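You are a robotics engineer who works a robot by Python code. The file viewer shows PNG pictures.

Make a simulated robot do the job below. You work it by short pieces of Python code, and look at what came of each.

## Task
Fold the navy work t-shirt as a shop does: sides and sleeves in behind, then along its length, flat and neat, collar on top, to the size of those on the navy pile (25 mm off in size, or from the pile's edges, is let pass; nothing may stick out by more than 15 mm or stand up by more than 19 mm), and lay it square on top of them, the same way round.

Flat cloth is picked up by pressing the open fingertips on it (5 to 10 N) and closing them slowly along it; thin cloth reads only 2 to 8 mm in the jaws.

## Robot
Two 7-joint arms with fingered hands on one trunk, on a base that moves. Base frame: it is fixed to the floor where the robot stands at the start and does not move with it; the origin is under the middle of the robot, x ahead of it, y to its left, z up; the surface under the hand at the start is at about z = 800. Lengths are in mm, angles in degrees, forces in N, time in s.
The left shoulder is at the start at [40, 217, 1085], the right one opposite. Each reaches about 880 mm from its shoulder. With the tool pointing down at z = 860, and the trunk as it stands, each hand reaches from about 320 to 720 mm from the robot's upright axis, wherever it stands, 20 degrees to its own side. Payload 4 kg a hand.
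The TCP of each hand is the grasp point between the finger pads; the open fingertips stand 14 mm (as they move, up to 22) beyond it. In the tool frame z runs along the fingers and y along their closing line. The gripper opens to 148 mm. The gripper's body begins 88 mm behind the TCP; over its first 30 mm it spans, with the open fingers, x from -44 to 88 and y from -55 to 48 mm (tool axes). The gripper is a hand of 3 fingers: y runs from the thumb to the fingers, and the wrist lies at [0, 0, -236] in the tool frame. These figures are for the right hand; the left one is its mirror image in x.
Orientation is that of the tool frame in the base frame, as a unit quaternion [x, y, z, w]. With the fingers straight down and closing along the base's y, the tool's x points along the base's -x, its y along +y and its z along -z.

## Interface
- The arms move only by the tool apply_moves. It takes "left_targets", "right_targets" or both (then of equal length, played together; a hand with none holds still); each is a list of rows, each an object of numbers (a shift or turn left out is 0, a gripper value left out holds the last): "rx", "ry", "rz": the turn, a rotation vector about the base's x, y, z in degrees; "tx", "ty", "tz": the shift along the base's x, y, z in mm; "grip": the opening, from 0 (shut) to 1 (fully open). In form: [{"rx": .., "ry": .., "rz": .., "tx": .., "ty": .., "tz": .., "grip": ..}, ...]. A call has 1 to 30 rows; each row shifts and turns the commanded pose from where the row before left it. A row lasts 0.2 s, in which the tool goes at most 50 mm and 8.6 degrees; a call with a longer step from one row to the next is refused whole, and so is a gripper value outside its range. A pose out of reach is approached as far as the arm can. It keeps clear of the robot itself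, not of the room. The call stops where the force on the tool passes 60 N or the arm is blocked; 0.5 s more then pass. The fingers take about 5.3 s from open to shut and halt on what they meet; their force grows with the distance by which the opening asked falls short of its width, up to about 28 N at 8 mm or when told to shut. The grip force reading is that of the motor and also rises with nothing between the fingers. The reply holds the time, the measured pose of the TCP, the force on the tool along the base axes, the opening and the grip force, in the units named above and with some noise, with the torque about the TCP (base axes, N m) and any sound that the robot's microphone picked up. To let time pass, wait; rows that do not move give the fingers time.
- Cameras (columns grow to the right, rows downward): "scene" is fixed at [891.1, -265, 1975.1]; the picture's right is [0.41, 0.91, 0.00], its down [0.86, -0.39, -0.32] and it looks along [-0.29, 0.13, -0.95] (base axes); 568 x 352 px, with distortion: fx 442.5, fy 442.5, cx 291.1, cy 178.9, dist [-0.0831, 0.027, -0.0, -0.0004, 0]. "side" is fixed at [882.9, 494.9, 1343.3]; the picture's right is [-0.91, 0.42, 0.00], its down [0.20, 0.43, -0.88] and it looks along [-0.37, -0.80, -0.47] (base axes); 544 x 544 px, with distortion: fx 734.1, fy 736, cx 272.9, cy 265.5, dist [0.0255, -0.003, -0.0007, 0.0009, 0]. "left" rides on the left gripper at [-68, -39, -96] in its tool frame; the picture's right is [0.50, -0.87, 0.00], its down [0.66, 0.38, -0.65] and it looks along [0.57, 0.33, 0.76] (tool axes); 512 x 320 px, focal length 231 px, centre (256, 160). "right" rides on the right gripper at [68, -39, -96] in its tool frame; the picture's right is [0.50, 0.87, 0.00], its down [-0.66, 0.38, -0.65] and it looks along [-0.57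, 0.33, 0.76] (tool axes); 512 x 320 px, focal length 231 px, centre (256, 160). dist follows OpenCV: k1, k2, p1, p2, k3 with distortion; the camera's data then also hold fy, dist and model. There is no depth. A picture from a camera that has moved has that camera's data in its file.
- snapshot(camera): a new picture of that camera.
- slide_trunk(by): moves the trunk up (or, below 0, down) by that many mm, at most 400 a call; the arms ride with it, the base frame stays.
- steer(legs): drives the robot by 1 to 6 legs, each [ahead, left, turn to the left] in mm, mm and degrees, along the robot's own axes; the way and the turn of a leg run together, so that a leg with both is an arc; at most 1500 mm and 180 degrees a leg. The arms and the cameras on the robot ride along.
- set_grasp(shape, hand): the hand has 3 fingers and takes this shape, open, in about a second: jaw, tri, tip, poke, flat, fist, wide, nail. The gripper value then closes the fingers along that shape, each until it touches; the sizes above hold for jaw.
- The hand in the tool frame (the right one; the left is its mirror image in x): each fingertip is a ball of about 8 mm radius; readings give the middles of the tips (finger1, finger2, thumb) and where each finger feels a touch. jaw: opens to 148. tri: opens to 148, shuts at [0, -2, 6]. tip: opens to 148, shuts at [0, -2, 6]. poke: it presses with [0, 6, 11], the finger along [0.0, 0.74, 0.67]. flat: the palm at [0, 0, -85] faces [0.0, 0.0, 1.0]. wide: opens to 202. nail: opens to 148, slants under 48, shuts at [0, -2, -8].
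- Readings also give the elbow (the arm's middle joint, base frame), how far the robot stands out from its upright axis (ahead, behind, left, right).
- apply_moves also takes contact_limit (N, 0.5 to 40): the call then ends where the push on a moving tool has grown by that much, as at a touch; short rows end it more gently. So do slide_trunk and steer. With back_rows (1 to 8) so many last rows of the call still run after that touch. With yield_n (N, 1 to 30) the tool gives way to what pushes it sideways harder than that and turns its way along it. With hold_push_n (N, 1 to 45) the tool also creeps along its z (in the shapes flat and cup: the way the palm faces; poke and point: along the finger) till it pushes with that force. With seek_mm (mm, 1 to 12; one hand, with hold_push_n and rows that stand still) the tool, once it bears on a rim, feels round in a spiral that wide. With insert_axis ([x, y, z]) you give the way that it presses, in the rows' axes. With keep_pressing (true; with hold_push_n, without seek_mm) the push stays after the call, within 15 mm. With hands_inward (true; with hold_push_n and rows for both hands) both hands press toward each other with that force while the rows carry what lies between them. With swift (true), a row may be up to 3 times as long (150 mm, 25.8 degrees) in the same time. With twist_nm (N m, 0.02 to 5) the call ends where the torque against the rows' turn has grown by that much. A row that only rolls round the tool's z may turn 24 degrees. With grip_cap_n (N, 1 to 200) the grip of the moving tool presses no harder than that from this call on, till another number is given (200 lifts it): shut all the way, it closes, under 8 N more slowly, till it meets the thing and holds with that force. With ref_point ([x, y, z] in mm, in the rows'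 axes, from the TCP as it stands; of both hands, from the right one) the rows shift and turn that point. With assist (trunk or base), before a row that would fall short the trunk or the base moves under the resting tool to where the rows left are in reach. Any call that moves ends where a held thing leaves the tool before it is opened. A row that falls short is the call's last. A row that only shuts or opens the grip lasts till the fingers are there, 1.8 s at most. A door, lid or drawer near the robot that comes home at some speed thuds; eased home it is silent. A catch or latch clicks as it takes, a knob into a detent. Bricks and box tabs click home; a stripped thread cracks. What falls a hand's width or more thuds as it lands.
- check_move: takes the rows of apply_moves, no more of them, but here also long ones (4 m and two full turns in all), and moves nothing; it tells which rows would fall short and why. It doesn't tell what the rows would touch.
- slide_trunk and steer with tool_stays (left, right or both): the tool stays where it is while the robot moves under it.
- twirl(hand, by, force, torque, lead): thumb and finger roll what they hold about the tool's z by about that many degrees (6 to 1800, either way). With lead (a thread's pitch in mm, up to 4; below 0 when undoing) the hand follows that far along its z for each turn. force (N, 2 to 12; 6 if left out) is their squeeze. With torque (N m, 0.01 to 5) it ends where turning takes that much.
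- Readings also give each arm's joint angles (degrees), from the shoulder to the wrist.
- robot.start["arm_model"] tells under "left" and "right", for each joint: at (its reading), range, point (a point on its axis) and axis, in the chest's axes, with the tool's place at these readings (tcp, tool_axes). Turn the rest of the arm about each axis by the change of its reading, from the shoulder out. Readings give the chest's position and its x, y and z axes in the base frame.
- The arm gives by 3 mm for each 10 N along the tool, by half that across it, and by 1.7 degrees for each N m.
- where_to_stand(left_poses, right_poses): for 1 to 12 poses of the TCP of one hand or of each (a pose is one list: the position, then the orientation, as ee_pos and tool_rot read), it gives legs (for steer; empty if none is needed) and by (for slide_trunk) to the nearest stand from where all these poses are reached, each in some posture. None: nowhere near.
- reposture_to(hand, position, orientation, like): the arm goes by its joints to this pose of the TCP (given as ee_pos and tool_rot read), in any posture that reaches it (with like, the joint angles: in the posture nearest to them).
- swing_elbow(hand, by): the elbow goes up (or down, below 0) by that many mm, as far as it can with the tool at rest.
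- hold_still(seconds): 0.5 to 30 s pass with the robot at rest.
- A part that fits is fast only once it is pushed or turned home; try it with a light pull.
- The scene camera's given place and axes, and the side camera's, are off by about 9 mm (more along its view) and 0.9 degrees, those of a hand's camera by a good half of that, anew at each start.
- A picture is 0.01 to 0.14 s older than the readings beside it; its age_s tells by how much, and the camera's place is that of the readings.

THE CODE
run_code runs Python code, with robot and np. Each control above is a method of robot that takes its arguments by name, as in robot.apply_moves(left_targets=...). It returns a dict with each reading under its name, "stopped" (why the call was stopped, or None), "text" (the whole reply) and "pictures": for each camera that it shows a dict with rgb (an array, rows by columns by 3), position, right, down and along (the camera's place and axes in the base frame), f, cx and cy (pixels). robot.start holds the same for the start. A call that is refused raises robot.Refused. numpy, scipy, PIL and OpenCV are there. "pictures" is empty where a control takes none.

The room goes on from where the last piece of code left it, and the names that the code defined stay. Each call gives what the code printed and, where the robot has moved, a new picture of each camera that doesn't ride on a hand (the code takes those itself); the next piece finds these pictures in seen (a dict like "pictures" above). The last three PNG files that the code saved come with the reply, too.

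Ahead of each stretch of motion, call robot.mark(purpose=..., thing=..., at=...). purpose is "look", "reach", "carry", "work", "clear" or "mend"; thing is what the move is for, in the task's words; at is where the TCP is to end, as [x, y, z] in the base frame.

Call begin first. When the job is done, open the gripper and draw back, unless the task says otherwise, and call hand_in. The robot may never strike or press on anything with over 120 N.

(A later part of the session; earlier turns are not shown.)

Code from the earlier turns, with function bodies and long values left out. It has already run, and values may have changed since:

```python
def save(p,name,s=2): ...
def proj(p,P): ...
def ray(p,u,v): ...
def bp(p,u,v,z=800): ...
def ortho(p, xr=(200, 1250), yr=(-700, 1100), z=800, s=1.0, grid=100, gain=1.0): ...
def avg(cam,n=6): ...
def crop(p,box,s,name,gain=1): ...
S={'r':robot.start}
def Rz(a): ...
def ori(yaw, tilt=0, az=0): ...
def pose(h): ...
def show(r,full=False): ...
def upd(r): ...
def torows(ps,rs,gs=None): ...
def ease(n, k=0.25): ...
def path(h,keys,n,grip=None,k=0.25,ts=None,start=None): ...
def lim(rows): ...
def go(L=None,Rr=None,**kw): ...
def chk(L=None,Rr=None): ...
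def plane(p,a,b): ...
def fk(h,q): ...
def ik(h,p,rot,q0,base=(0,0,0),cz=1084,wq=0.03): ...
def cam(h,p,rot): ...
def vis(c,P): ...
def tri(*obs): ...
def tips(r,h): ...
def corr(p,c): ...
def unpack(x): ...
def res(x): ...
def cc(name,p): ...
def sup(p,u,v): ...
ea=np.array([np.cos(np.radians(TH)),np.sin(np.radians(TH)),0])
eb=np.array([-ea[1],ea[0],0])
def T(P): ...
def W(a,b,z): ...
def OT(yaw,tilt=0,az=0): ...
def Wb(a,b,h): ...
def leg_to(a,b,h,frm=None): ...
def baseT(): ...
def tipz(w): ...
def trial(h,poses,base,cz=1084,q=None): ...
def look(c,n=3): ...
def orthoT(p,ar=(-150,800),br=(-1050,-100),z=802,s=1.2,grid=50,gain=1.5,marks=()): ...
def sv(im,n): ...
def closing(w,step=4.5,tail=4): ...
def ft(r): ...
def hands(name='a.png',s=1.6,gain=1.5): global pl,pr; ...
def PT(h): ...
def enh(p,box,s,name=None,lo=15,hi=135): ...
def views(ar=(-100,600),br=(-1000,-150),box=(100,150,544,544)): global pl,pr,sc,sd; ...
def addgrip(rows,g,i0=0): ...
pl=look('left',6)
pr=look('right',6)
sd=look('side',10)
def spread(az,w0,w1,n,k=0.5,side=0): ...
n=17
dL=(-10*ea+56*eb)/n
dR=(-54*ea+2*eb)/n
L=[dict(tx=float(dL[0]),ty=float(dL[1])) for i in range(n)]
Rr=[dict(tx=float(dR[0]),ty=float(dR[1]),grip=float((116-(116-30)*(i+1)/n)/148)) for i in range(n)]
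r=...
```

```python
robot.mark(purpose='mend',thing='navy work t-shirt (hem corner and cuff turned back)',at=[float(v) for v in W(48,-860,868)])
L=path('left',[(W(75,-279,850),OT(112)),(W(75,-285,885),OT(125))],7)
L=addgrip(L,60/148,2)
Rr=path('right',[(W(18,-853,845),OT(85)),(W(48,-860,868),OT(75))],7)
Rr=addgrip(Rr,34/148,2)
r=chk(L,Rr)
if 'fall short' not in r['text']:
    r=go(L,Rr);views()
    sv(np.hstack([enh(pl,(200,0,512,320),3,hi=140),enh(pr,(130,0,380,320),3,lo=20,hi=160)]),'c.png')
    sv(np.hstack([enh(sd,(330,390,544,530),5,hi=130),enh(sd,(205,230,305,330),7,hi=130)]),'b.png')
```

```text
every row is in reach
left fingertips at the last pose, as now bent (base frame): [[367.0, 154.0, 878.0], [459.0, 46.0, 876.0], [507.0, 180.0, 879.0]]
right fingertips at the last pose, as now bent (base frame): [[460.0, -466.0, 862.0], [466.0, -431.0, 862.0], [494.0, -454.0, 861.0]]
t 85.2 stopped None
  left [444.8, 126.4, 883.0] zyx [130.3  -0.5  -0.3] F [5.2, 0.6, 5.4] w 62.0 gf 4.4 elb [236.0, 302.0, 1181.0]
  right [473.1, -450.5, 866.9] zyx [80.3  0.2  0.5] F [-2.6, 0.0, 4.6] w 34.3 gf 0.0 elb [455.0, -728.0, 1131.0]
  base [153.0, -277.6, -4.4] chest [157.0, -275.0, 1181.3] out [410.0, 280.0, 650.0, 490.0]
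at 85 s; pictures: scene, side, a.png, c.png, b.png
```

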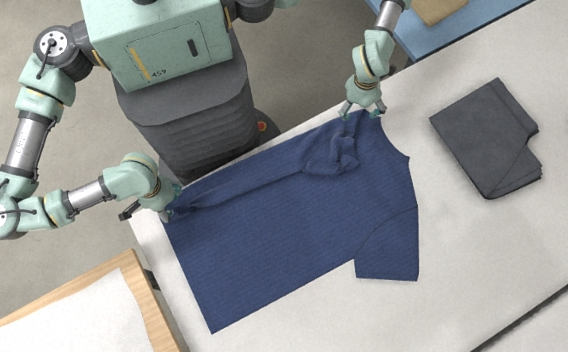

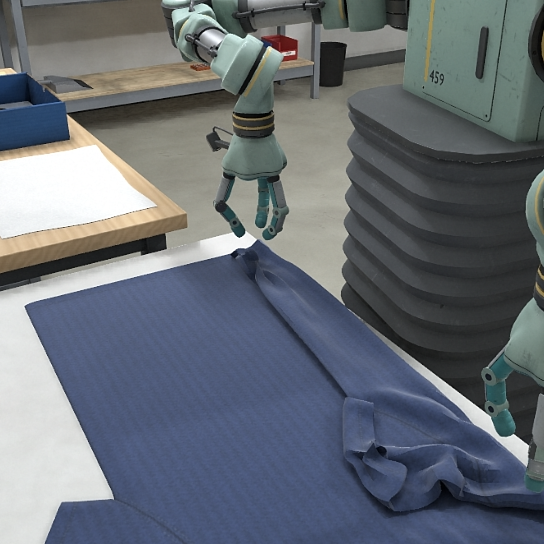

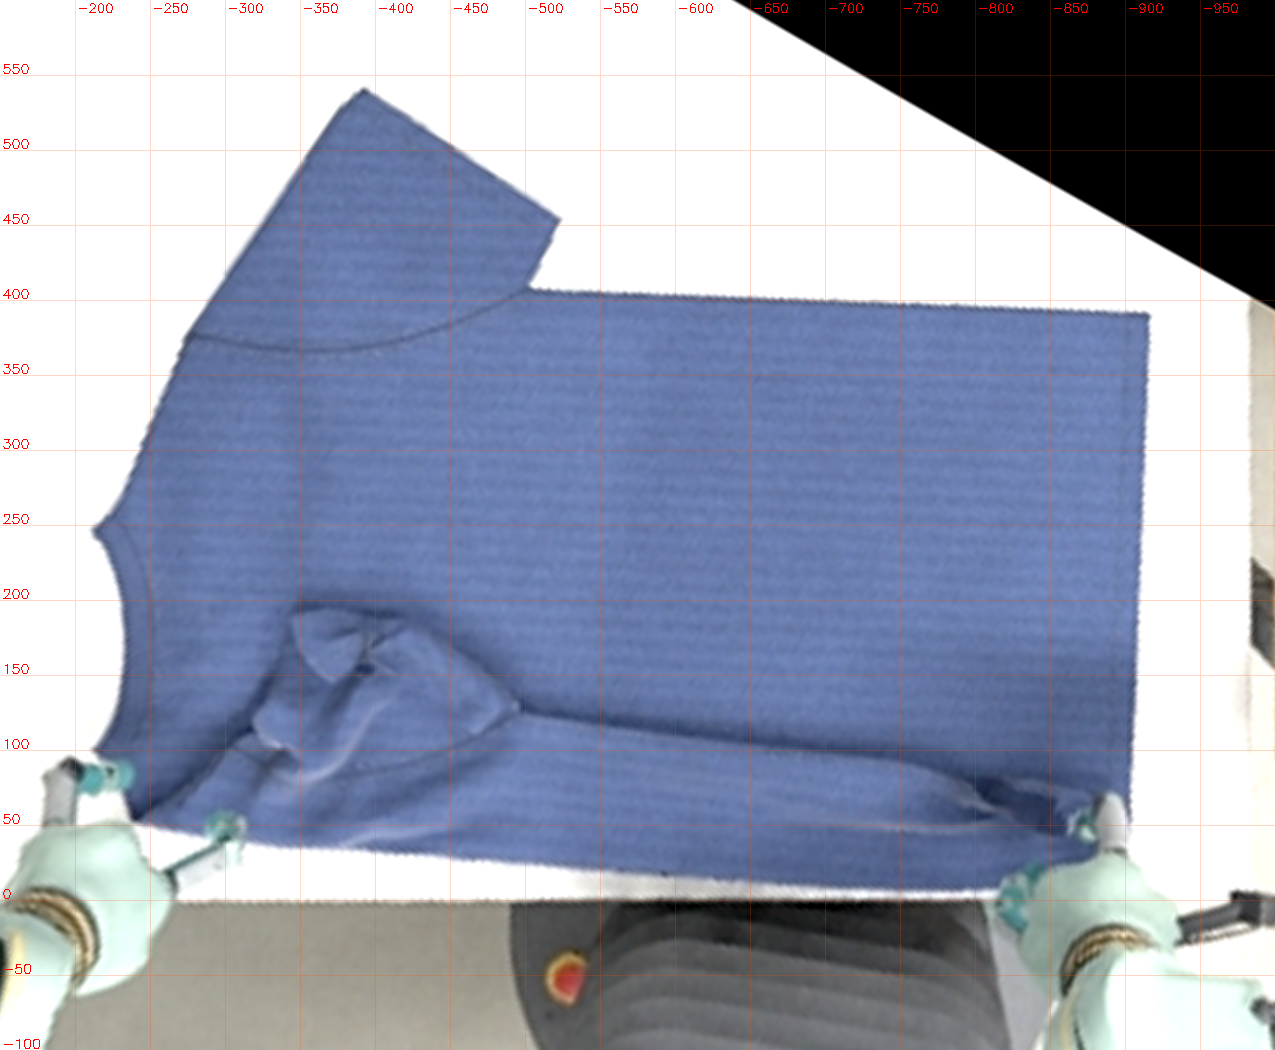

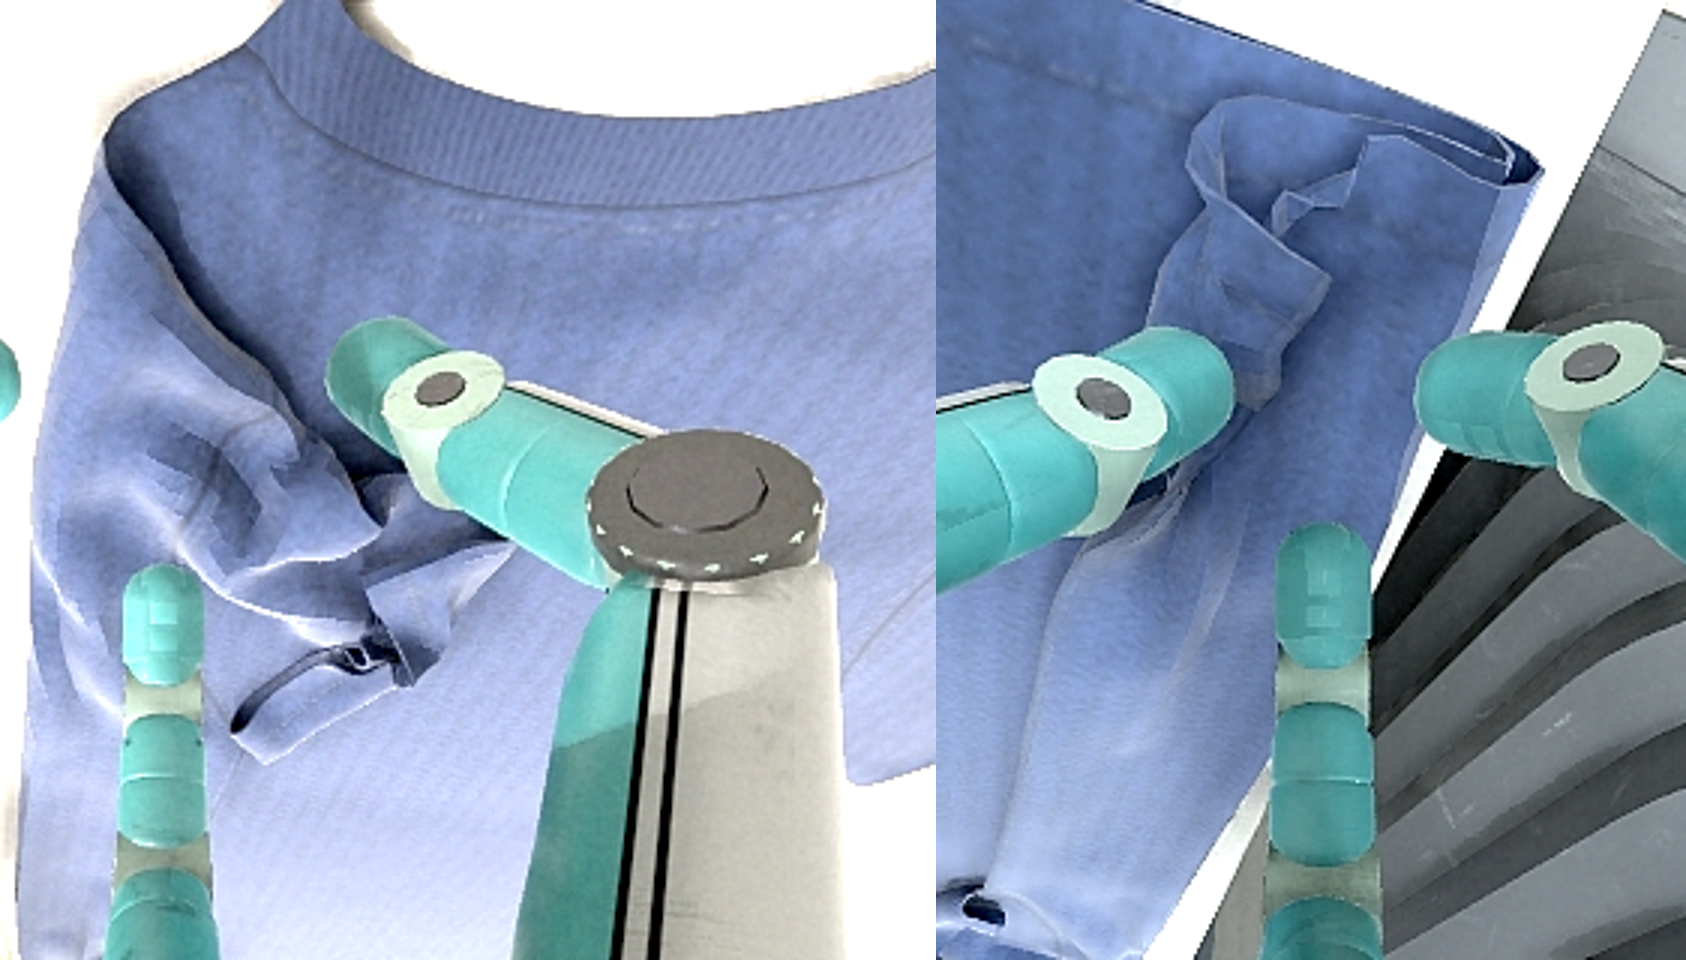

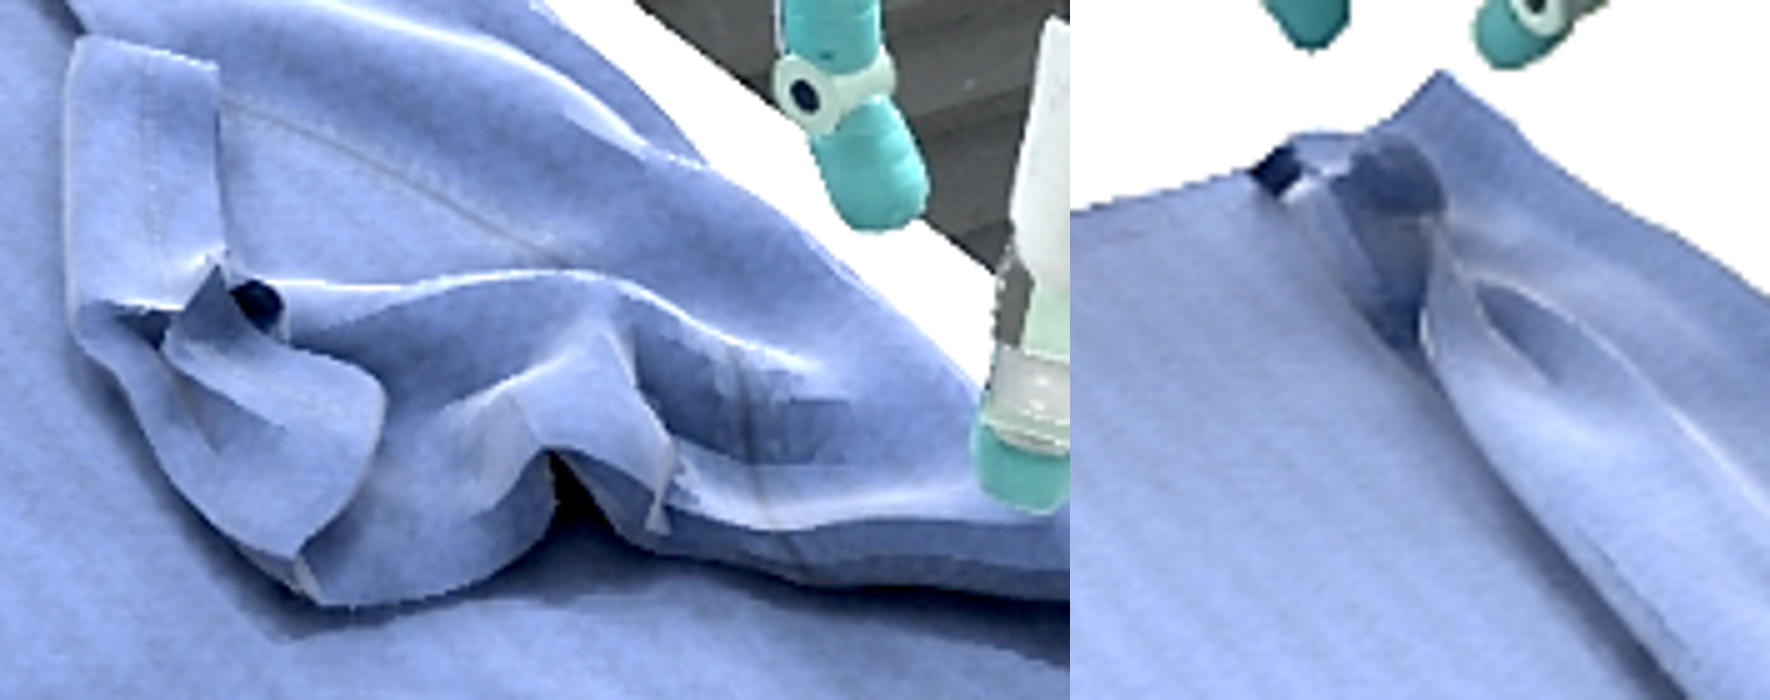

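```python
def triT(*o):
    X,e=tri(*o);return T(X).round(1),e
print('hem corner',triT((pr,261.3,91.7),(sd,255,252.9)))
print('hem crease',triT((pr,130+(1215-936)/3,110/3),(sd,205+(1265-1070)/7,230+165/7)))
for z in [808,815,822]: print(z,[T(bp(pr,130+(u-936)/3,v/3,z)).round() for u,v in [(1330,275),(1280,395),(1215,110),(1370,138),(1540,165),(1160,280)]])
print('tip',triT((pl,321.7,195),(sd,406,467)),'cuff peak',triT((pl,335,228),(sd,374,443)),'lower corner',triT((pl,200+232/3,735/3),(sd,330+217/5,390+63/5)))
print('crease',triT((pl,200+515/3,545/3),(sd,330+298/5,390+555/5)),'wave',triT((pl,200+380/3,528/3),(sd,330+555/5,390+452/5)))
```

```text
hem corner (array([  44.9, -870.1,  814.3]), [0.8, 0.8])
hem crease (array([  72.8, -893.2,  810.6]), [0.9, 0.9])
808 [array([  45., -868.,  808.]), array([  48., -835.,  808.]), array([  74., -893.,  808.]), array([  45., -896.,  808.]), array([  12., -900.,  808.]), array([  80., -857.,  808.])]
815 [array([  46., -871.,  815.]), array([  49., -840.,  815.]), array([  73., -895.,  815.]), array([  46., -897.,  815.]), array([  14., -901.,  815.]), array([  79., -861.,  815.])]
822 [array([  47., -874.,  822.]), array([  50., -845.,  822.]), array([  73., -896.,  822.]), array([  47., -899.,  822.]), array([  17., -902.,  822.]), array([  78., -864.,  822.])]
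tip (array([ 150.2, -375.4,  817.1]), [0.5, 0.5]) cuff peak (array([ 168.7, -405.3,  834.7]), [1.0, 1.0]) lower corner (array([ 117.5, -470.7,  819.4]), [0.2, 0.2])
crease (array([ 192.6, -349.8,  817.7]), [2.1, 2.1]) wave (array([ 141.5, -336.2,  829.1]), [1.6, 1.6])
at 85 s; pictures: none, as the robot has not moved
```

```python
def tipsl(h,w):
    r=w/2+8;sg=1 if h=='right' else -1
    return np.array([[sg*r*0.866,r/2,6],[-sg*r*0.866,r/2,6],[0,-r,6]])
def tcp_for(h,o,w,contact):
    # TCP at which the lowest tip's bottom is at the contact point
    t=o.apply(tipsl(h,w));i=np.argmin(t[:,2]);return np.array(contact)-t[i]+np.array([0,0,8])
oR=OT(80,35,50);pR=tcp_for('right',oR,40,W(163,-371,826));pR2=tcp_for('right',oR,40,W(268,-384,806))
print(T(pR),T(pR+oR.apply(tipsl('right',40))).round())
robot.mark(purpose='mend',thing='navy work t-shirt (draw the near sleeve out flat)',at=[float(v) for v in pR2])
L=path('left',[(W(56,-290,826),OT(120))],16,grip=16/148)
Rr=path('right',[(W(110,-650,895),OT(78,15,50)),(pR+np.array([0,-15,30]),oR),(pR,oR)],16,grip=40/148)
print(lim(Rr))
r=chk(L+[{}]*5,Rr+path('right',[(pR2,oR)],5,start=(pR,oR)))
```

```text
[ 175.5309631  -356.06673301  854.97469916] [[ 163. -371.  834.]
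 [ 167. -329.  858.]
 [ 204. -360.  858.]]
(np.float64(47.0), np.float64(2.9))
right hand would fall short: row 14, 15, 16, 19, 20, 21 (row 14: the arm would meet the robot's body; short by 4.0 mm and 0.0 degrees; no clear posture reaches the last pose from here; it does with the base 71.0 mm ahead and 71.0 to the left; it does with the tool turned by [14.0, -2.0, 4.0] degrees about the base axes; with assist the robot looks for a place from which the rows are in reach)
left fingertips at the last pose, as now bent (base frame): [[395.0, 132.0, 821.0], [430.0, 83.0, 821.0], [459.0, 141.0, 821.0]]
right fingertips at the last pose, as now bent (base frame): [[648.0, 48.0, 815.0], [648.0, 84.0, 836.0], [684.0, 60.0, 837.0]]
at 85 s; pictures: scene, side
```

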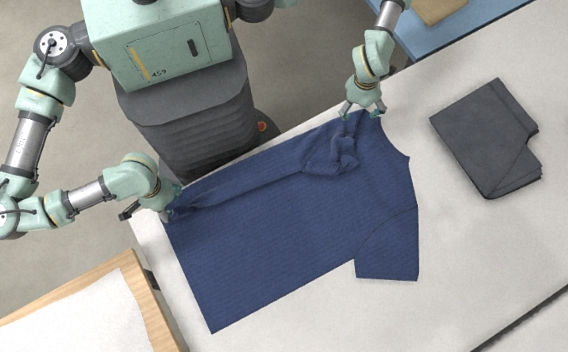

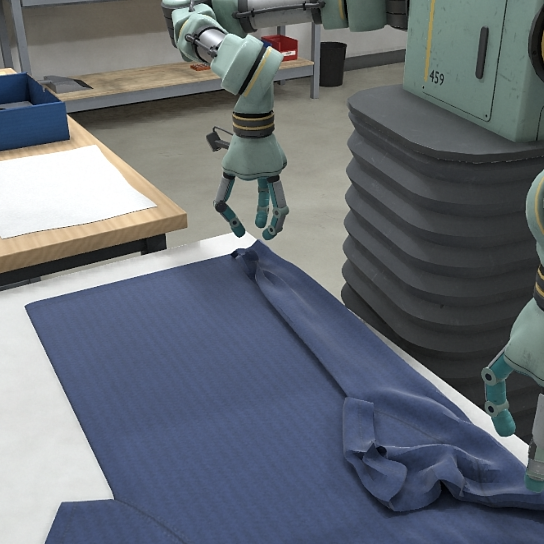

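```python
r=upd(robot.slide_trunk(by=-100,tool_stays='both'));show(r)
def tr_(tilt,az):
    oR=OT(az+30,tilt,az);pR=tcp_for('right',oR,40,W(163,-371,826));pR2=tcp_for('right',oR,40,W(268,-384,806))
    L=path('left',[(W(56,-290,826),OT(120))],16,grip=16/148)
    Rr=path('right',[(W(120,-650,895),OT(78,15,az)),(pR+np.array([0,-15,30]),oR),(pR,oR)],16,grip=40/148)
    r=robot.check_move(left_targets=L+[{}]*5,right_targets=Rr+path('right',[(pR2,oR)],5,start=(pR,oR)))
    print(tilt,az,r['text'].split('\n')[0][:200]);return L,Rr,oR,pR,pR2
for t,az in [(35,50),(35,65),(35,80),(40,70),(30,60)]: tr_(t,az)
```

```text
t 87.6 stopped None
  left [444.7, 126.3, 883.5] zyx [130.2  -0.4  -0.2] F [5.8, 0.6, 5.8] w 60.7 gf 0.0 elb [230.0, 303.0, 1091.0]
  right [473.4, -450.5, 867.0] zyx [80.3  0.2  0.5] F [-2.1, 0.2, 3.7] w 34.3 gf 0.1 elb [458.0, -730.0, 1099.0]
  base [153.0, -277.6, -4.4] chest [156.7, -275.2, 1085.8] out [410.0, 280.0, 650.0, 490.0]
35 50 right hand would fall short: row 14, 15, 16, 21 (row 14: joint 2 at its end (1 is at the shoulder); short by 8.0 mm and 1.0 degrees; no clear posture reaches the last pose from here; it does with the 
35 65 right hand would fall short: row 16, 19, 20, 21 (row 16: joint 2 at its end (1 is at the shoulder); short by 12.0 mm and 0.0 degrees; no clear posture reaches the last pose from here; it does with the
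35 80 right hand would fall short: row 18, 19, 20, 21 (row 18: joint 2 at its end (1 is at the shoulder); short by 16.0 mm and 0.0 degrees; no clear posture reaches the last pose from here; it does with the
40 70 every row is in reach
30 60 right hand would fall short: row 14, 15, 16, 19, 20, 21 (row 14: joint 2 at its end (1 is at the shoulder); short by 15.0 mm and 1.0 degrees; no clear posture reaches the last pose from here; it does
at 88 s; pictures: scene, side
```

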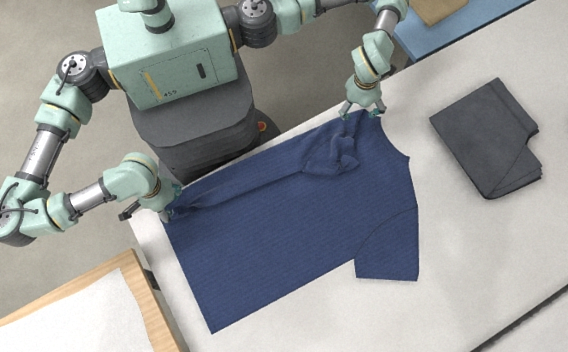

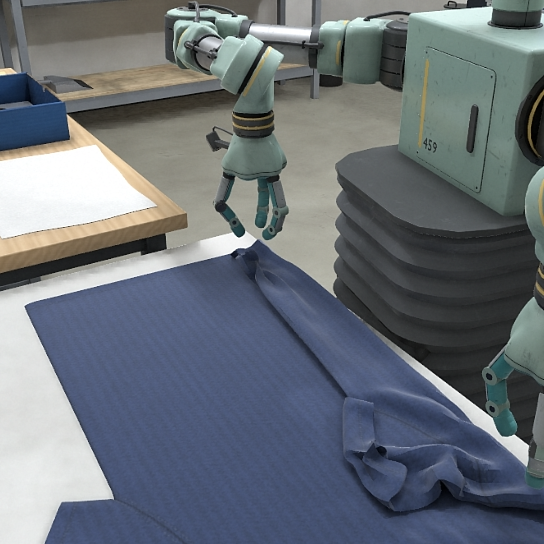

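```python
L,Rr,oR,pR,pR2=tr_(40,70)
r=go(L,Rr)
z0=r['left_contact_force'][2];zr=r['right_contact_force'][2]
r=go([{}]*5,None,hold_push_n=float(z0+10),keep_pressing=True)
views();print(T(tips(S['r'],'right')).round(),T(tips(S['r'],'left')).round())
```

```text
40 70 every row is in reach
t 91.5 stopped None
  left [427.5, 118.1, 825.8] zyx [ 1.263e+02 -2.000e-01  1.000e-01] F [6.4, 0.5, 6.6] w 16.5 gf 0.1 elb [220.0, 303.0, 1088.0]
  right [545.7, 65.0, 855.5] zyx [112.5 -33.8 -22.7] F [-4.4, -1.6, 4.4] w 40.3 gf 0.1 elb [509.0, -362.0, 1007.0]
  base [153.0, -277.6, -4.4] chest [156.9, -273.1, 1085.8] out [440.0, 280.0, 650.0, 280.0]
t 93.1 stopped None
  left [427.8, 118.0, 818.5] zyx [ 1.261e+02 -1.000e-01  1.000e-01] F [5.5, 0.7, 8.8] w 15.8 gf 0.1 elb [221.0, 303.0, 1088.0]
  right [545.8, 64.8, 855.4] zyx [112.3 -33.8 -22.7] F [-4.7, -1.7, 4.4] w 40.3 gf 0.2 elb [509.0, -362.0, 1006.0]
  base [153.0, -277.6, -4.4] chest [156.8, -273.2, 1085.8] out [440.0, 280.0, 650.0, 280.0]
[[ 163. -371.  833.]
 [ 151. -333.  860.]
 [ 197. -349.  860.]] [[  43. -282.  813.]
 [  57. -304.  812.]
 [  70. -281.  813.]]
at 93 s; pictures: scene, side, a.png, b.png, c.png
```

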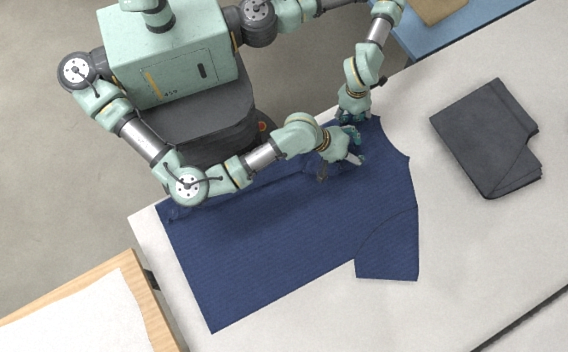

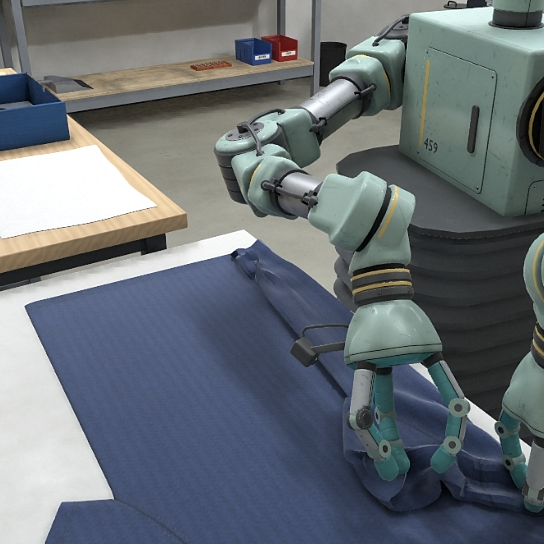

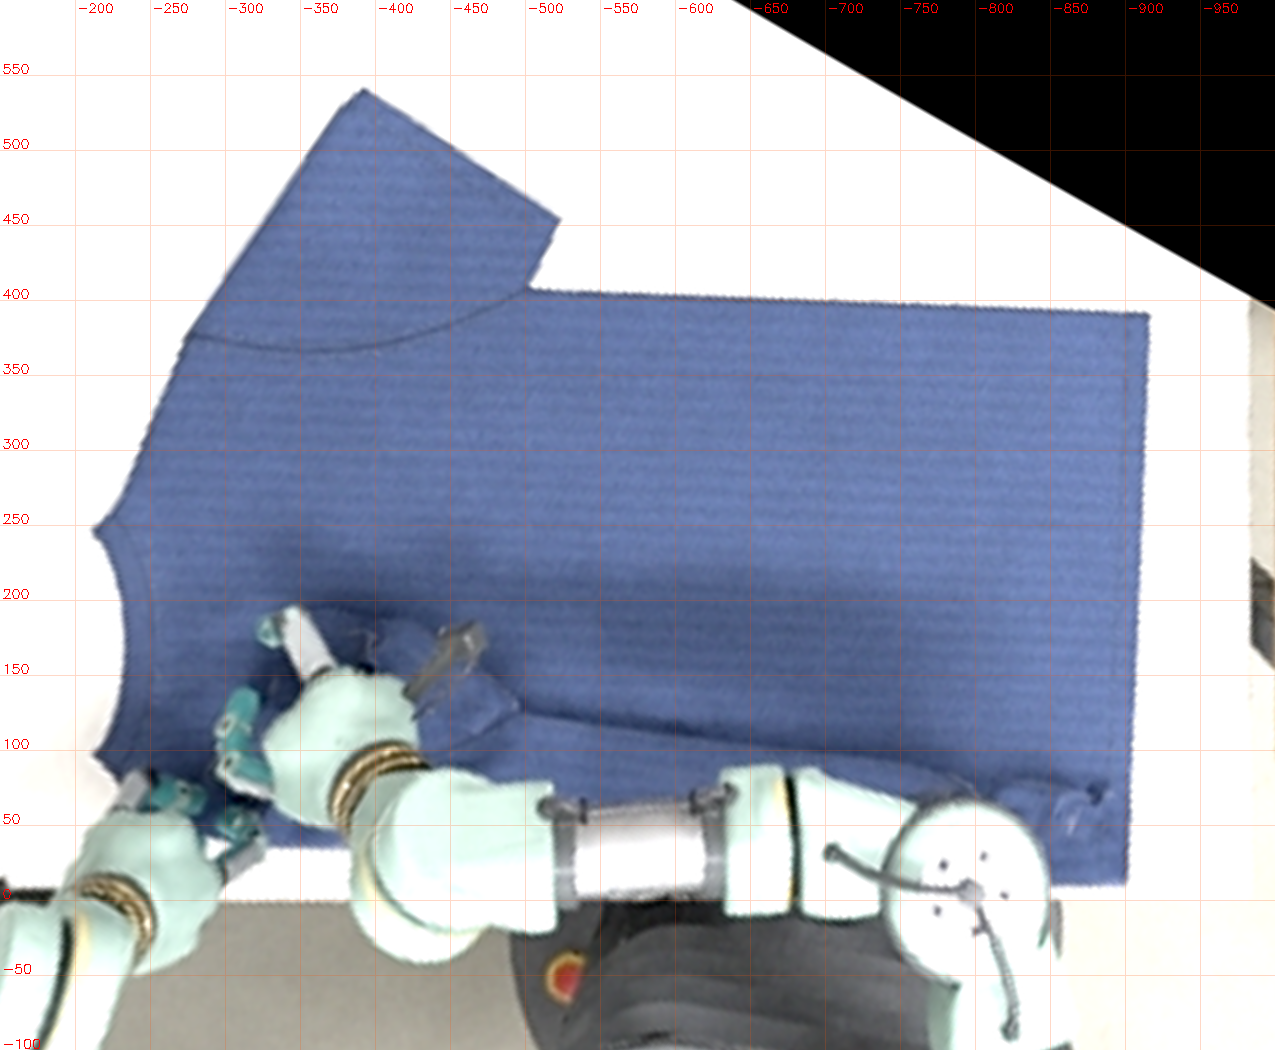

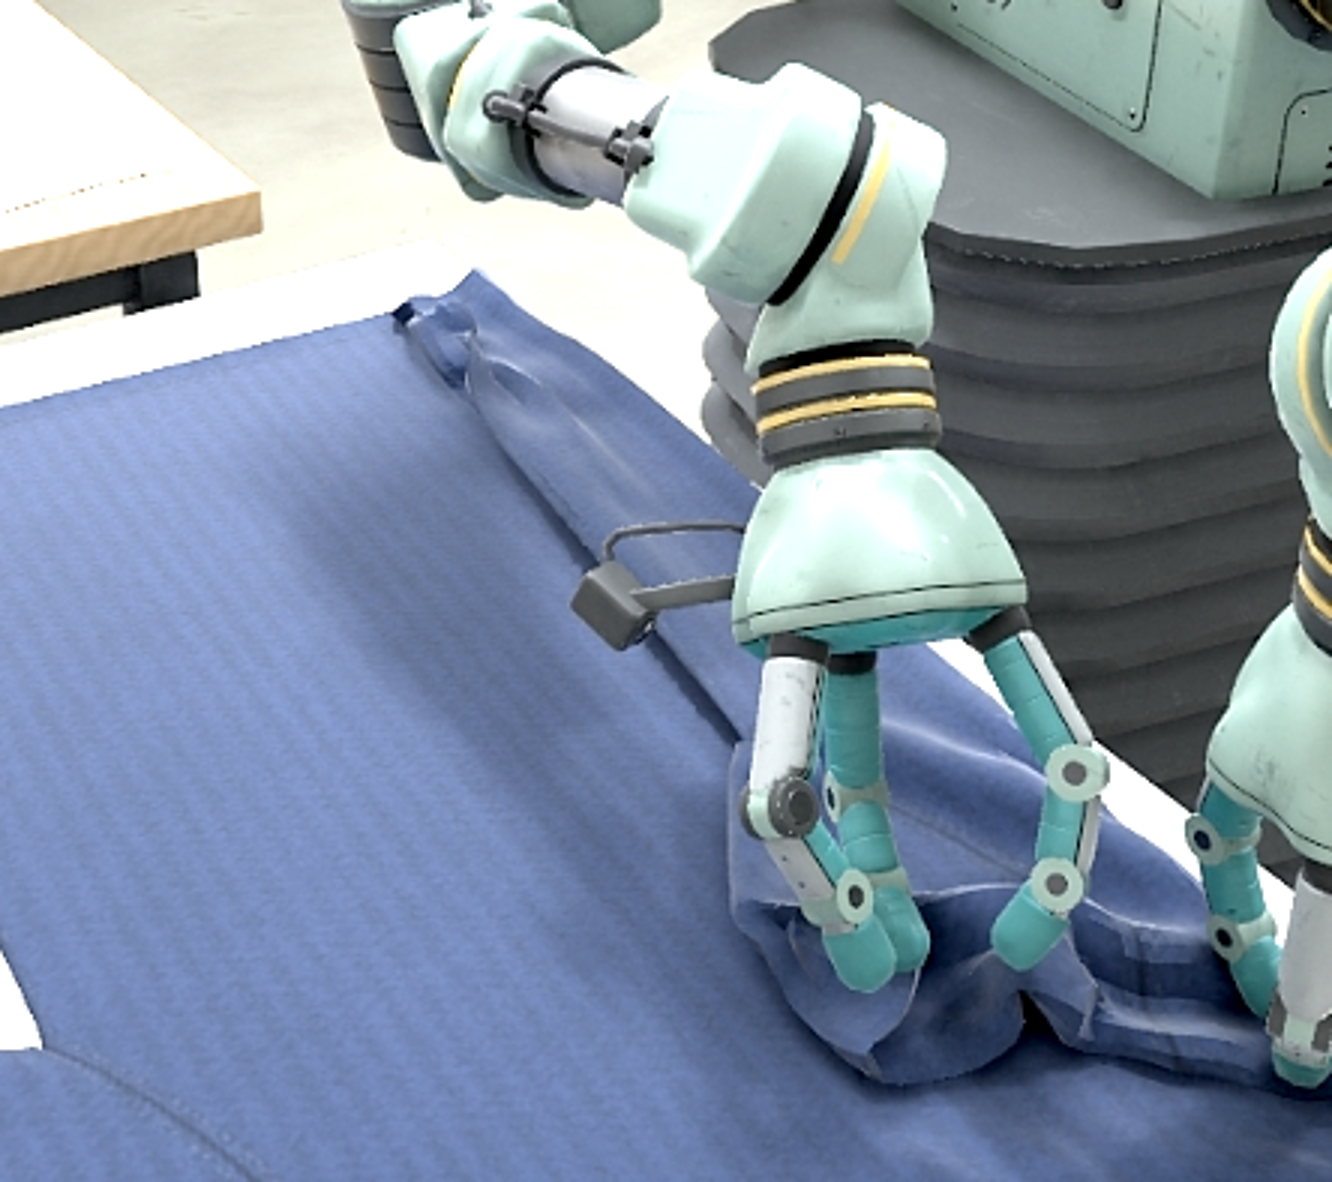

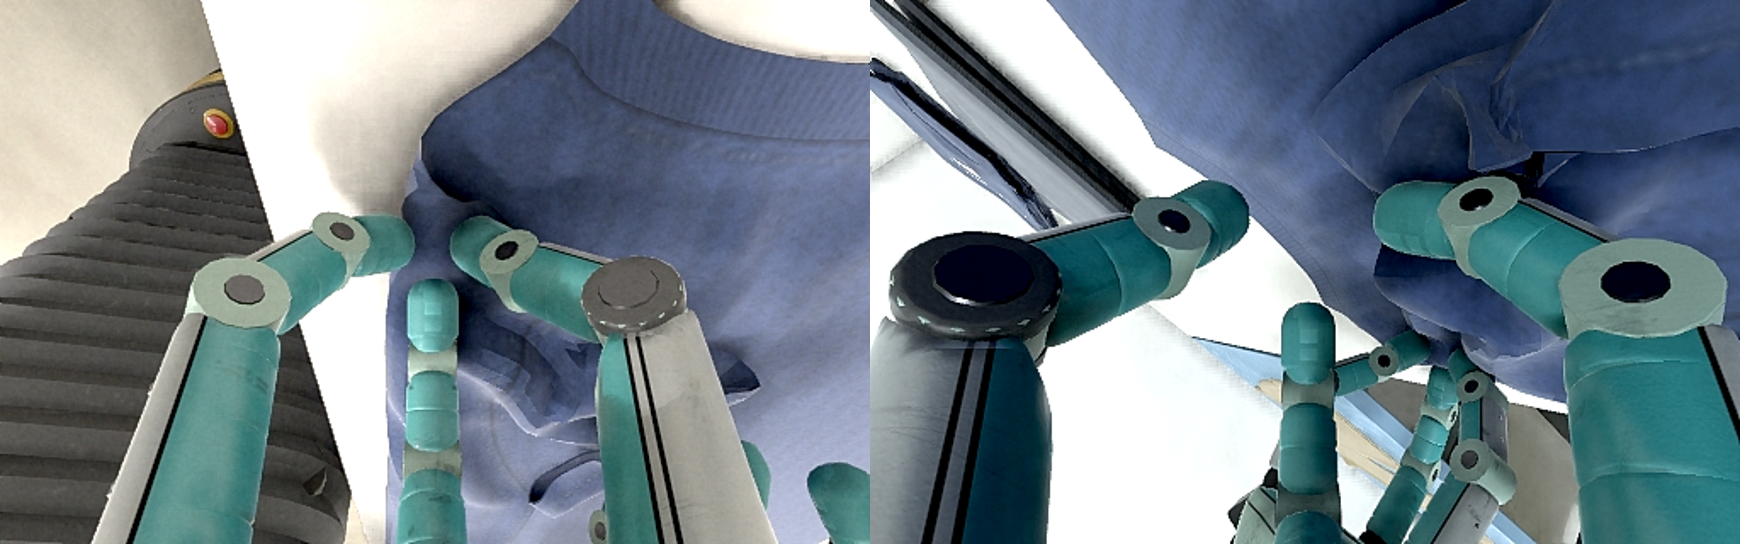

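```python
r=go(None,[dict(tz=-9),dict(tz=-7),dict(tz=-3)])
d=(55*ea-6*eb)/6
r=go(None,[{}]*3+[dict(tx=float(d[0]),ty=float(d[1]))]*6,hold_push_n=7.5,insert_axis=[0,0,-1])
views();print(T(tips(S['r'],'right')).round())
```

```text
t 94.3 stopped None
  left [428.1, 118.1, 817.7] zyx [126.3   0.2  -0.2] F [5.3, 1.0, 17.0] w 15.2 gf 0.1 elb [220.0, 303.0, 1088.0]
  right [545.6, 64.7, 837.4] zyx [112.5 -33.8 -22.7] F [-4.8, -1.0, 4.6] w 40.3 gf 0.1 elb [506.0, -362.0, 994.0]
  base [153.0, -277.6, -4.4] chest [156.2, -273.9, 1085.8] out [440.0, 280.0, 650.0, 280.0]
t 96.8 stopped None
  left [428.1, 118.3, 817.8] zyx [126.3   0.2  -0.2] F [5.9, 0.7, 15.6] w 15.8 gf 0.1 elb [220.0, 303.0, 1088.0]
  right [600.7, 63.8, 835.9] zyx [112.2 -33.9 -22.5] F [-6.2, -0.7, 6.4] w 40.3 gf 0.1 elb [505.0, -358.0, 999.0]
  base [153.0, -277.6, -4.4] chest [155.9, -273.8, 1085.8] out [490.0, 280.0, 650.0, 290.0]
[[ 217. -377.  813.]
 [ 206. -339.  841.]
 [ 252. -355.  840.]]
at 97 s; pictures: scene, side, a.png, b.png, c.png
```

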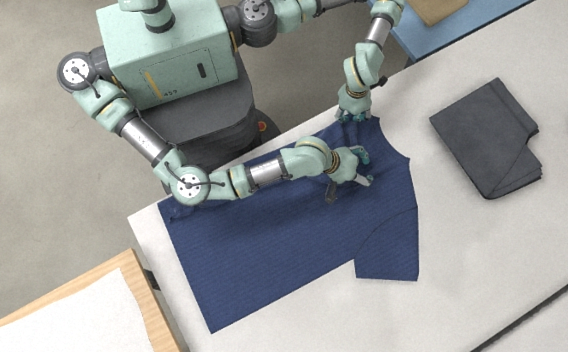

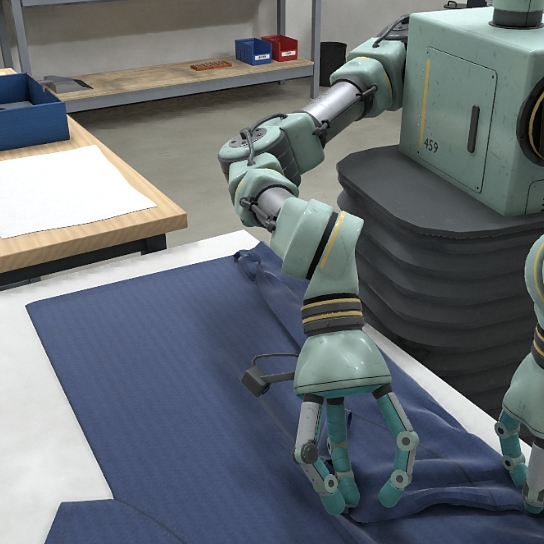

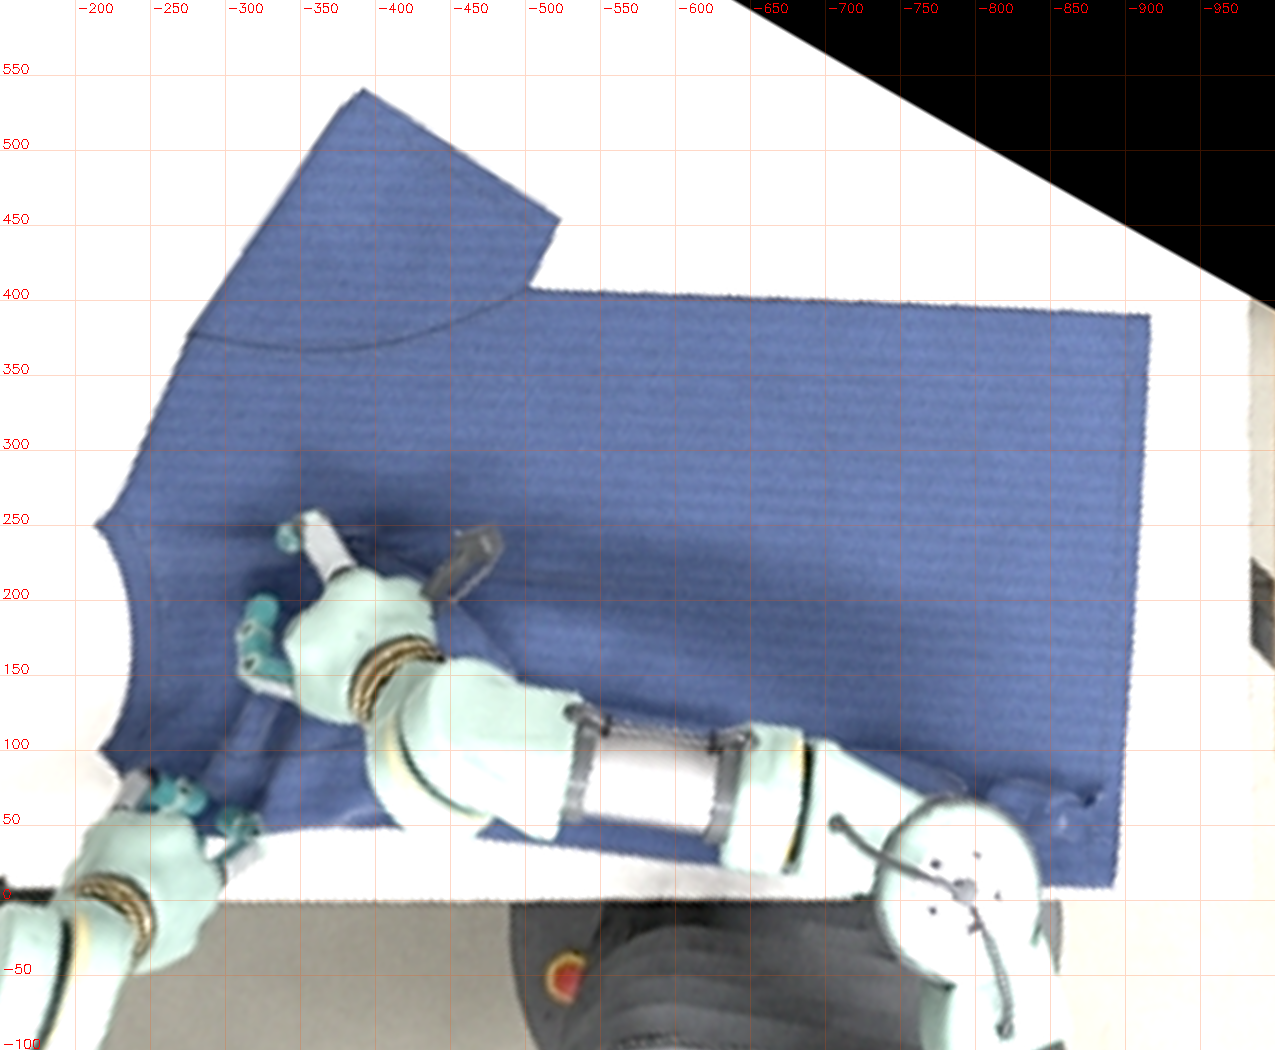

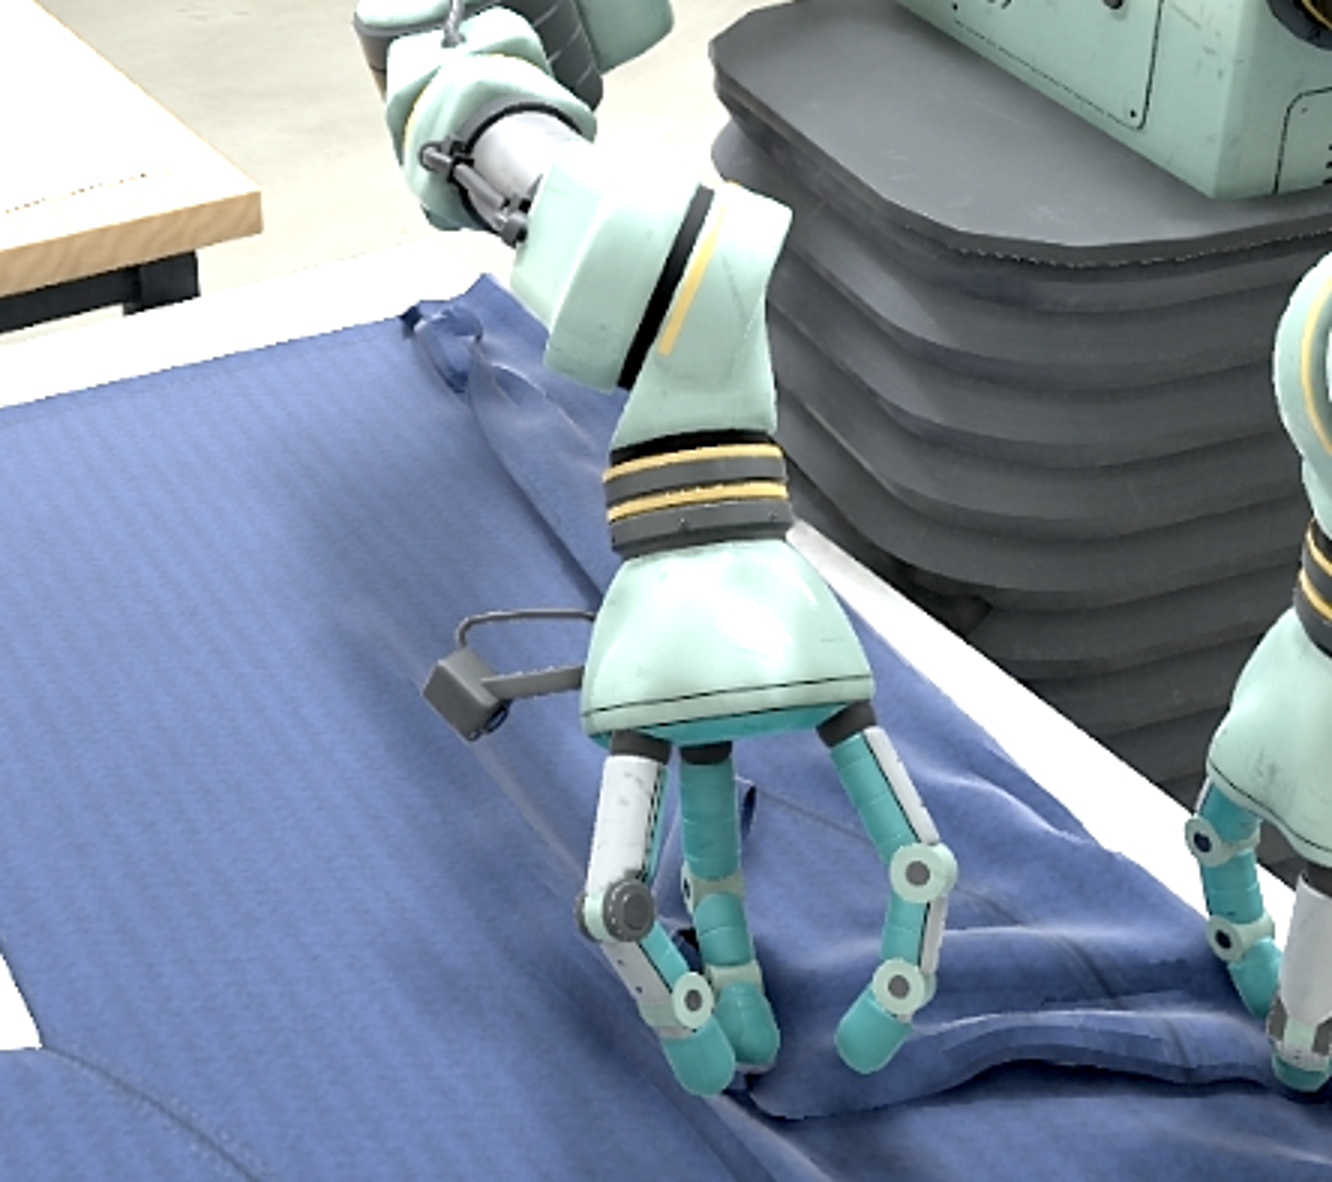

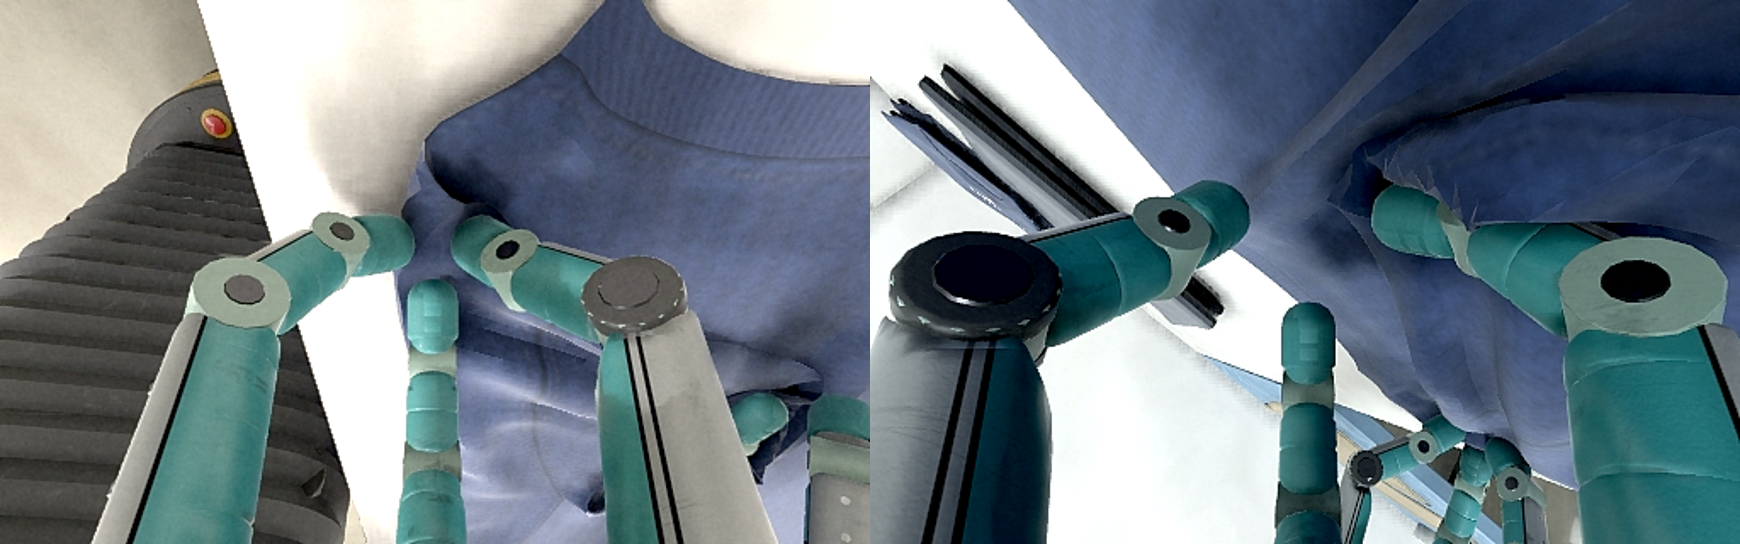

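```python
d=(42*ea-6*eb)/5
rows=[dict(tz=1.2)]+[dict(tx=float(d[0]),ty=float(d[1]))]*5
r=go(None,rows)
views();print(T(tips(S['r'],'right')).round())
```

```text
t 99.1 stopped None
  left [428.2, 118.4, 817.9] zyx [ 1.263e+02  1.000e-01 -1.000e-01] F [6.0, 1.3, 15.8] w 16.2 gf 0.1 elb [220.0, 303.0, 1088.0]
  right [643.0, 61.9, 835.8] zyx [112.2 -33.8 -22.6] F [-5.3, -1.5, 6.0] w 39.9 gf 0.2 elb [505.0, -348.0, 1015.0]
  base [153.0, -277.6, -4.4] chest [156.2, -273.8, 1085.3] out [540.0, 280.0, 650.0, 290.0]
[[ 259. -383.  812.]
 [ 248. -345.  840.]
 [ 293. -362.  840.]]
at 99 s; pictures: scene, side, a.png, b.png, c.png
```

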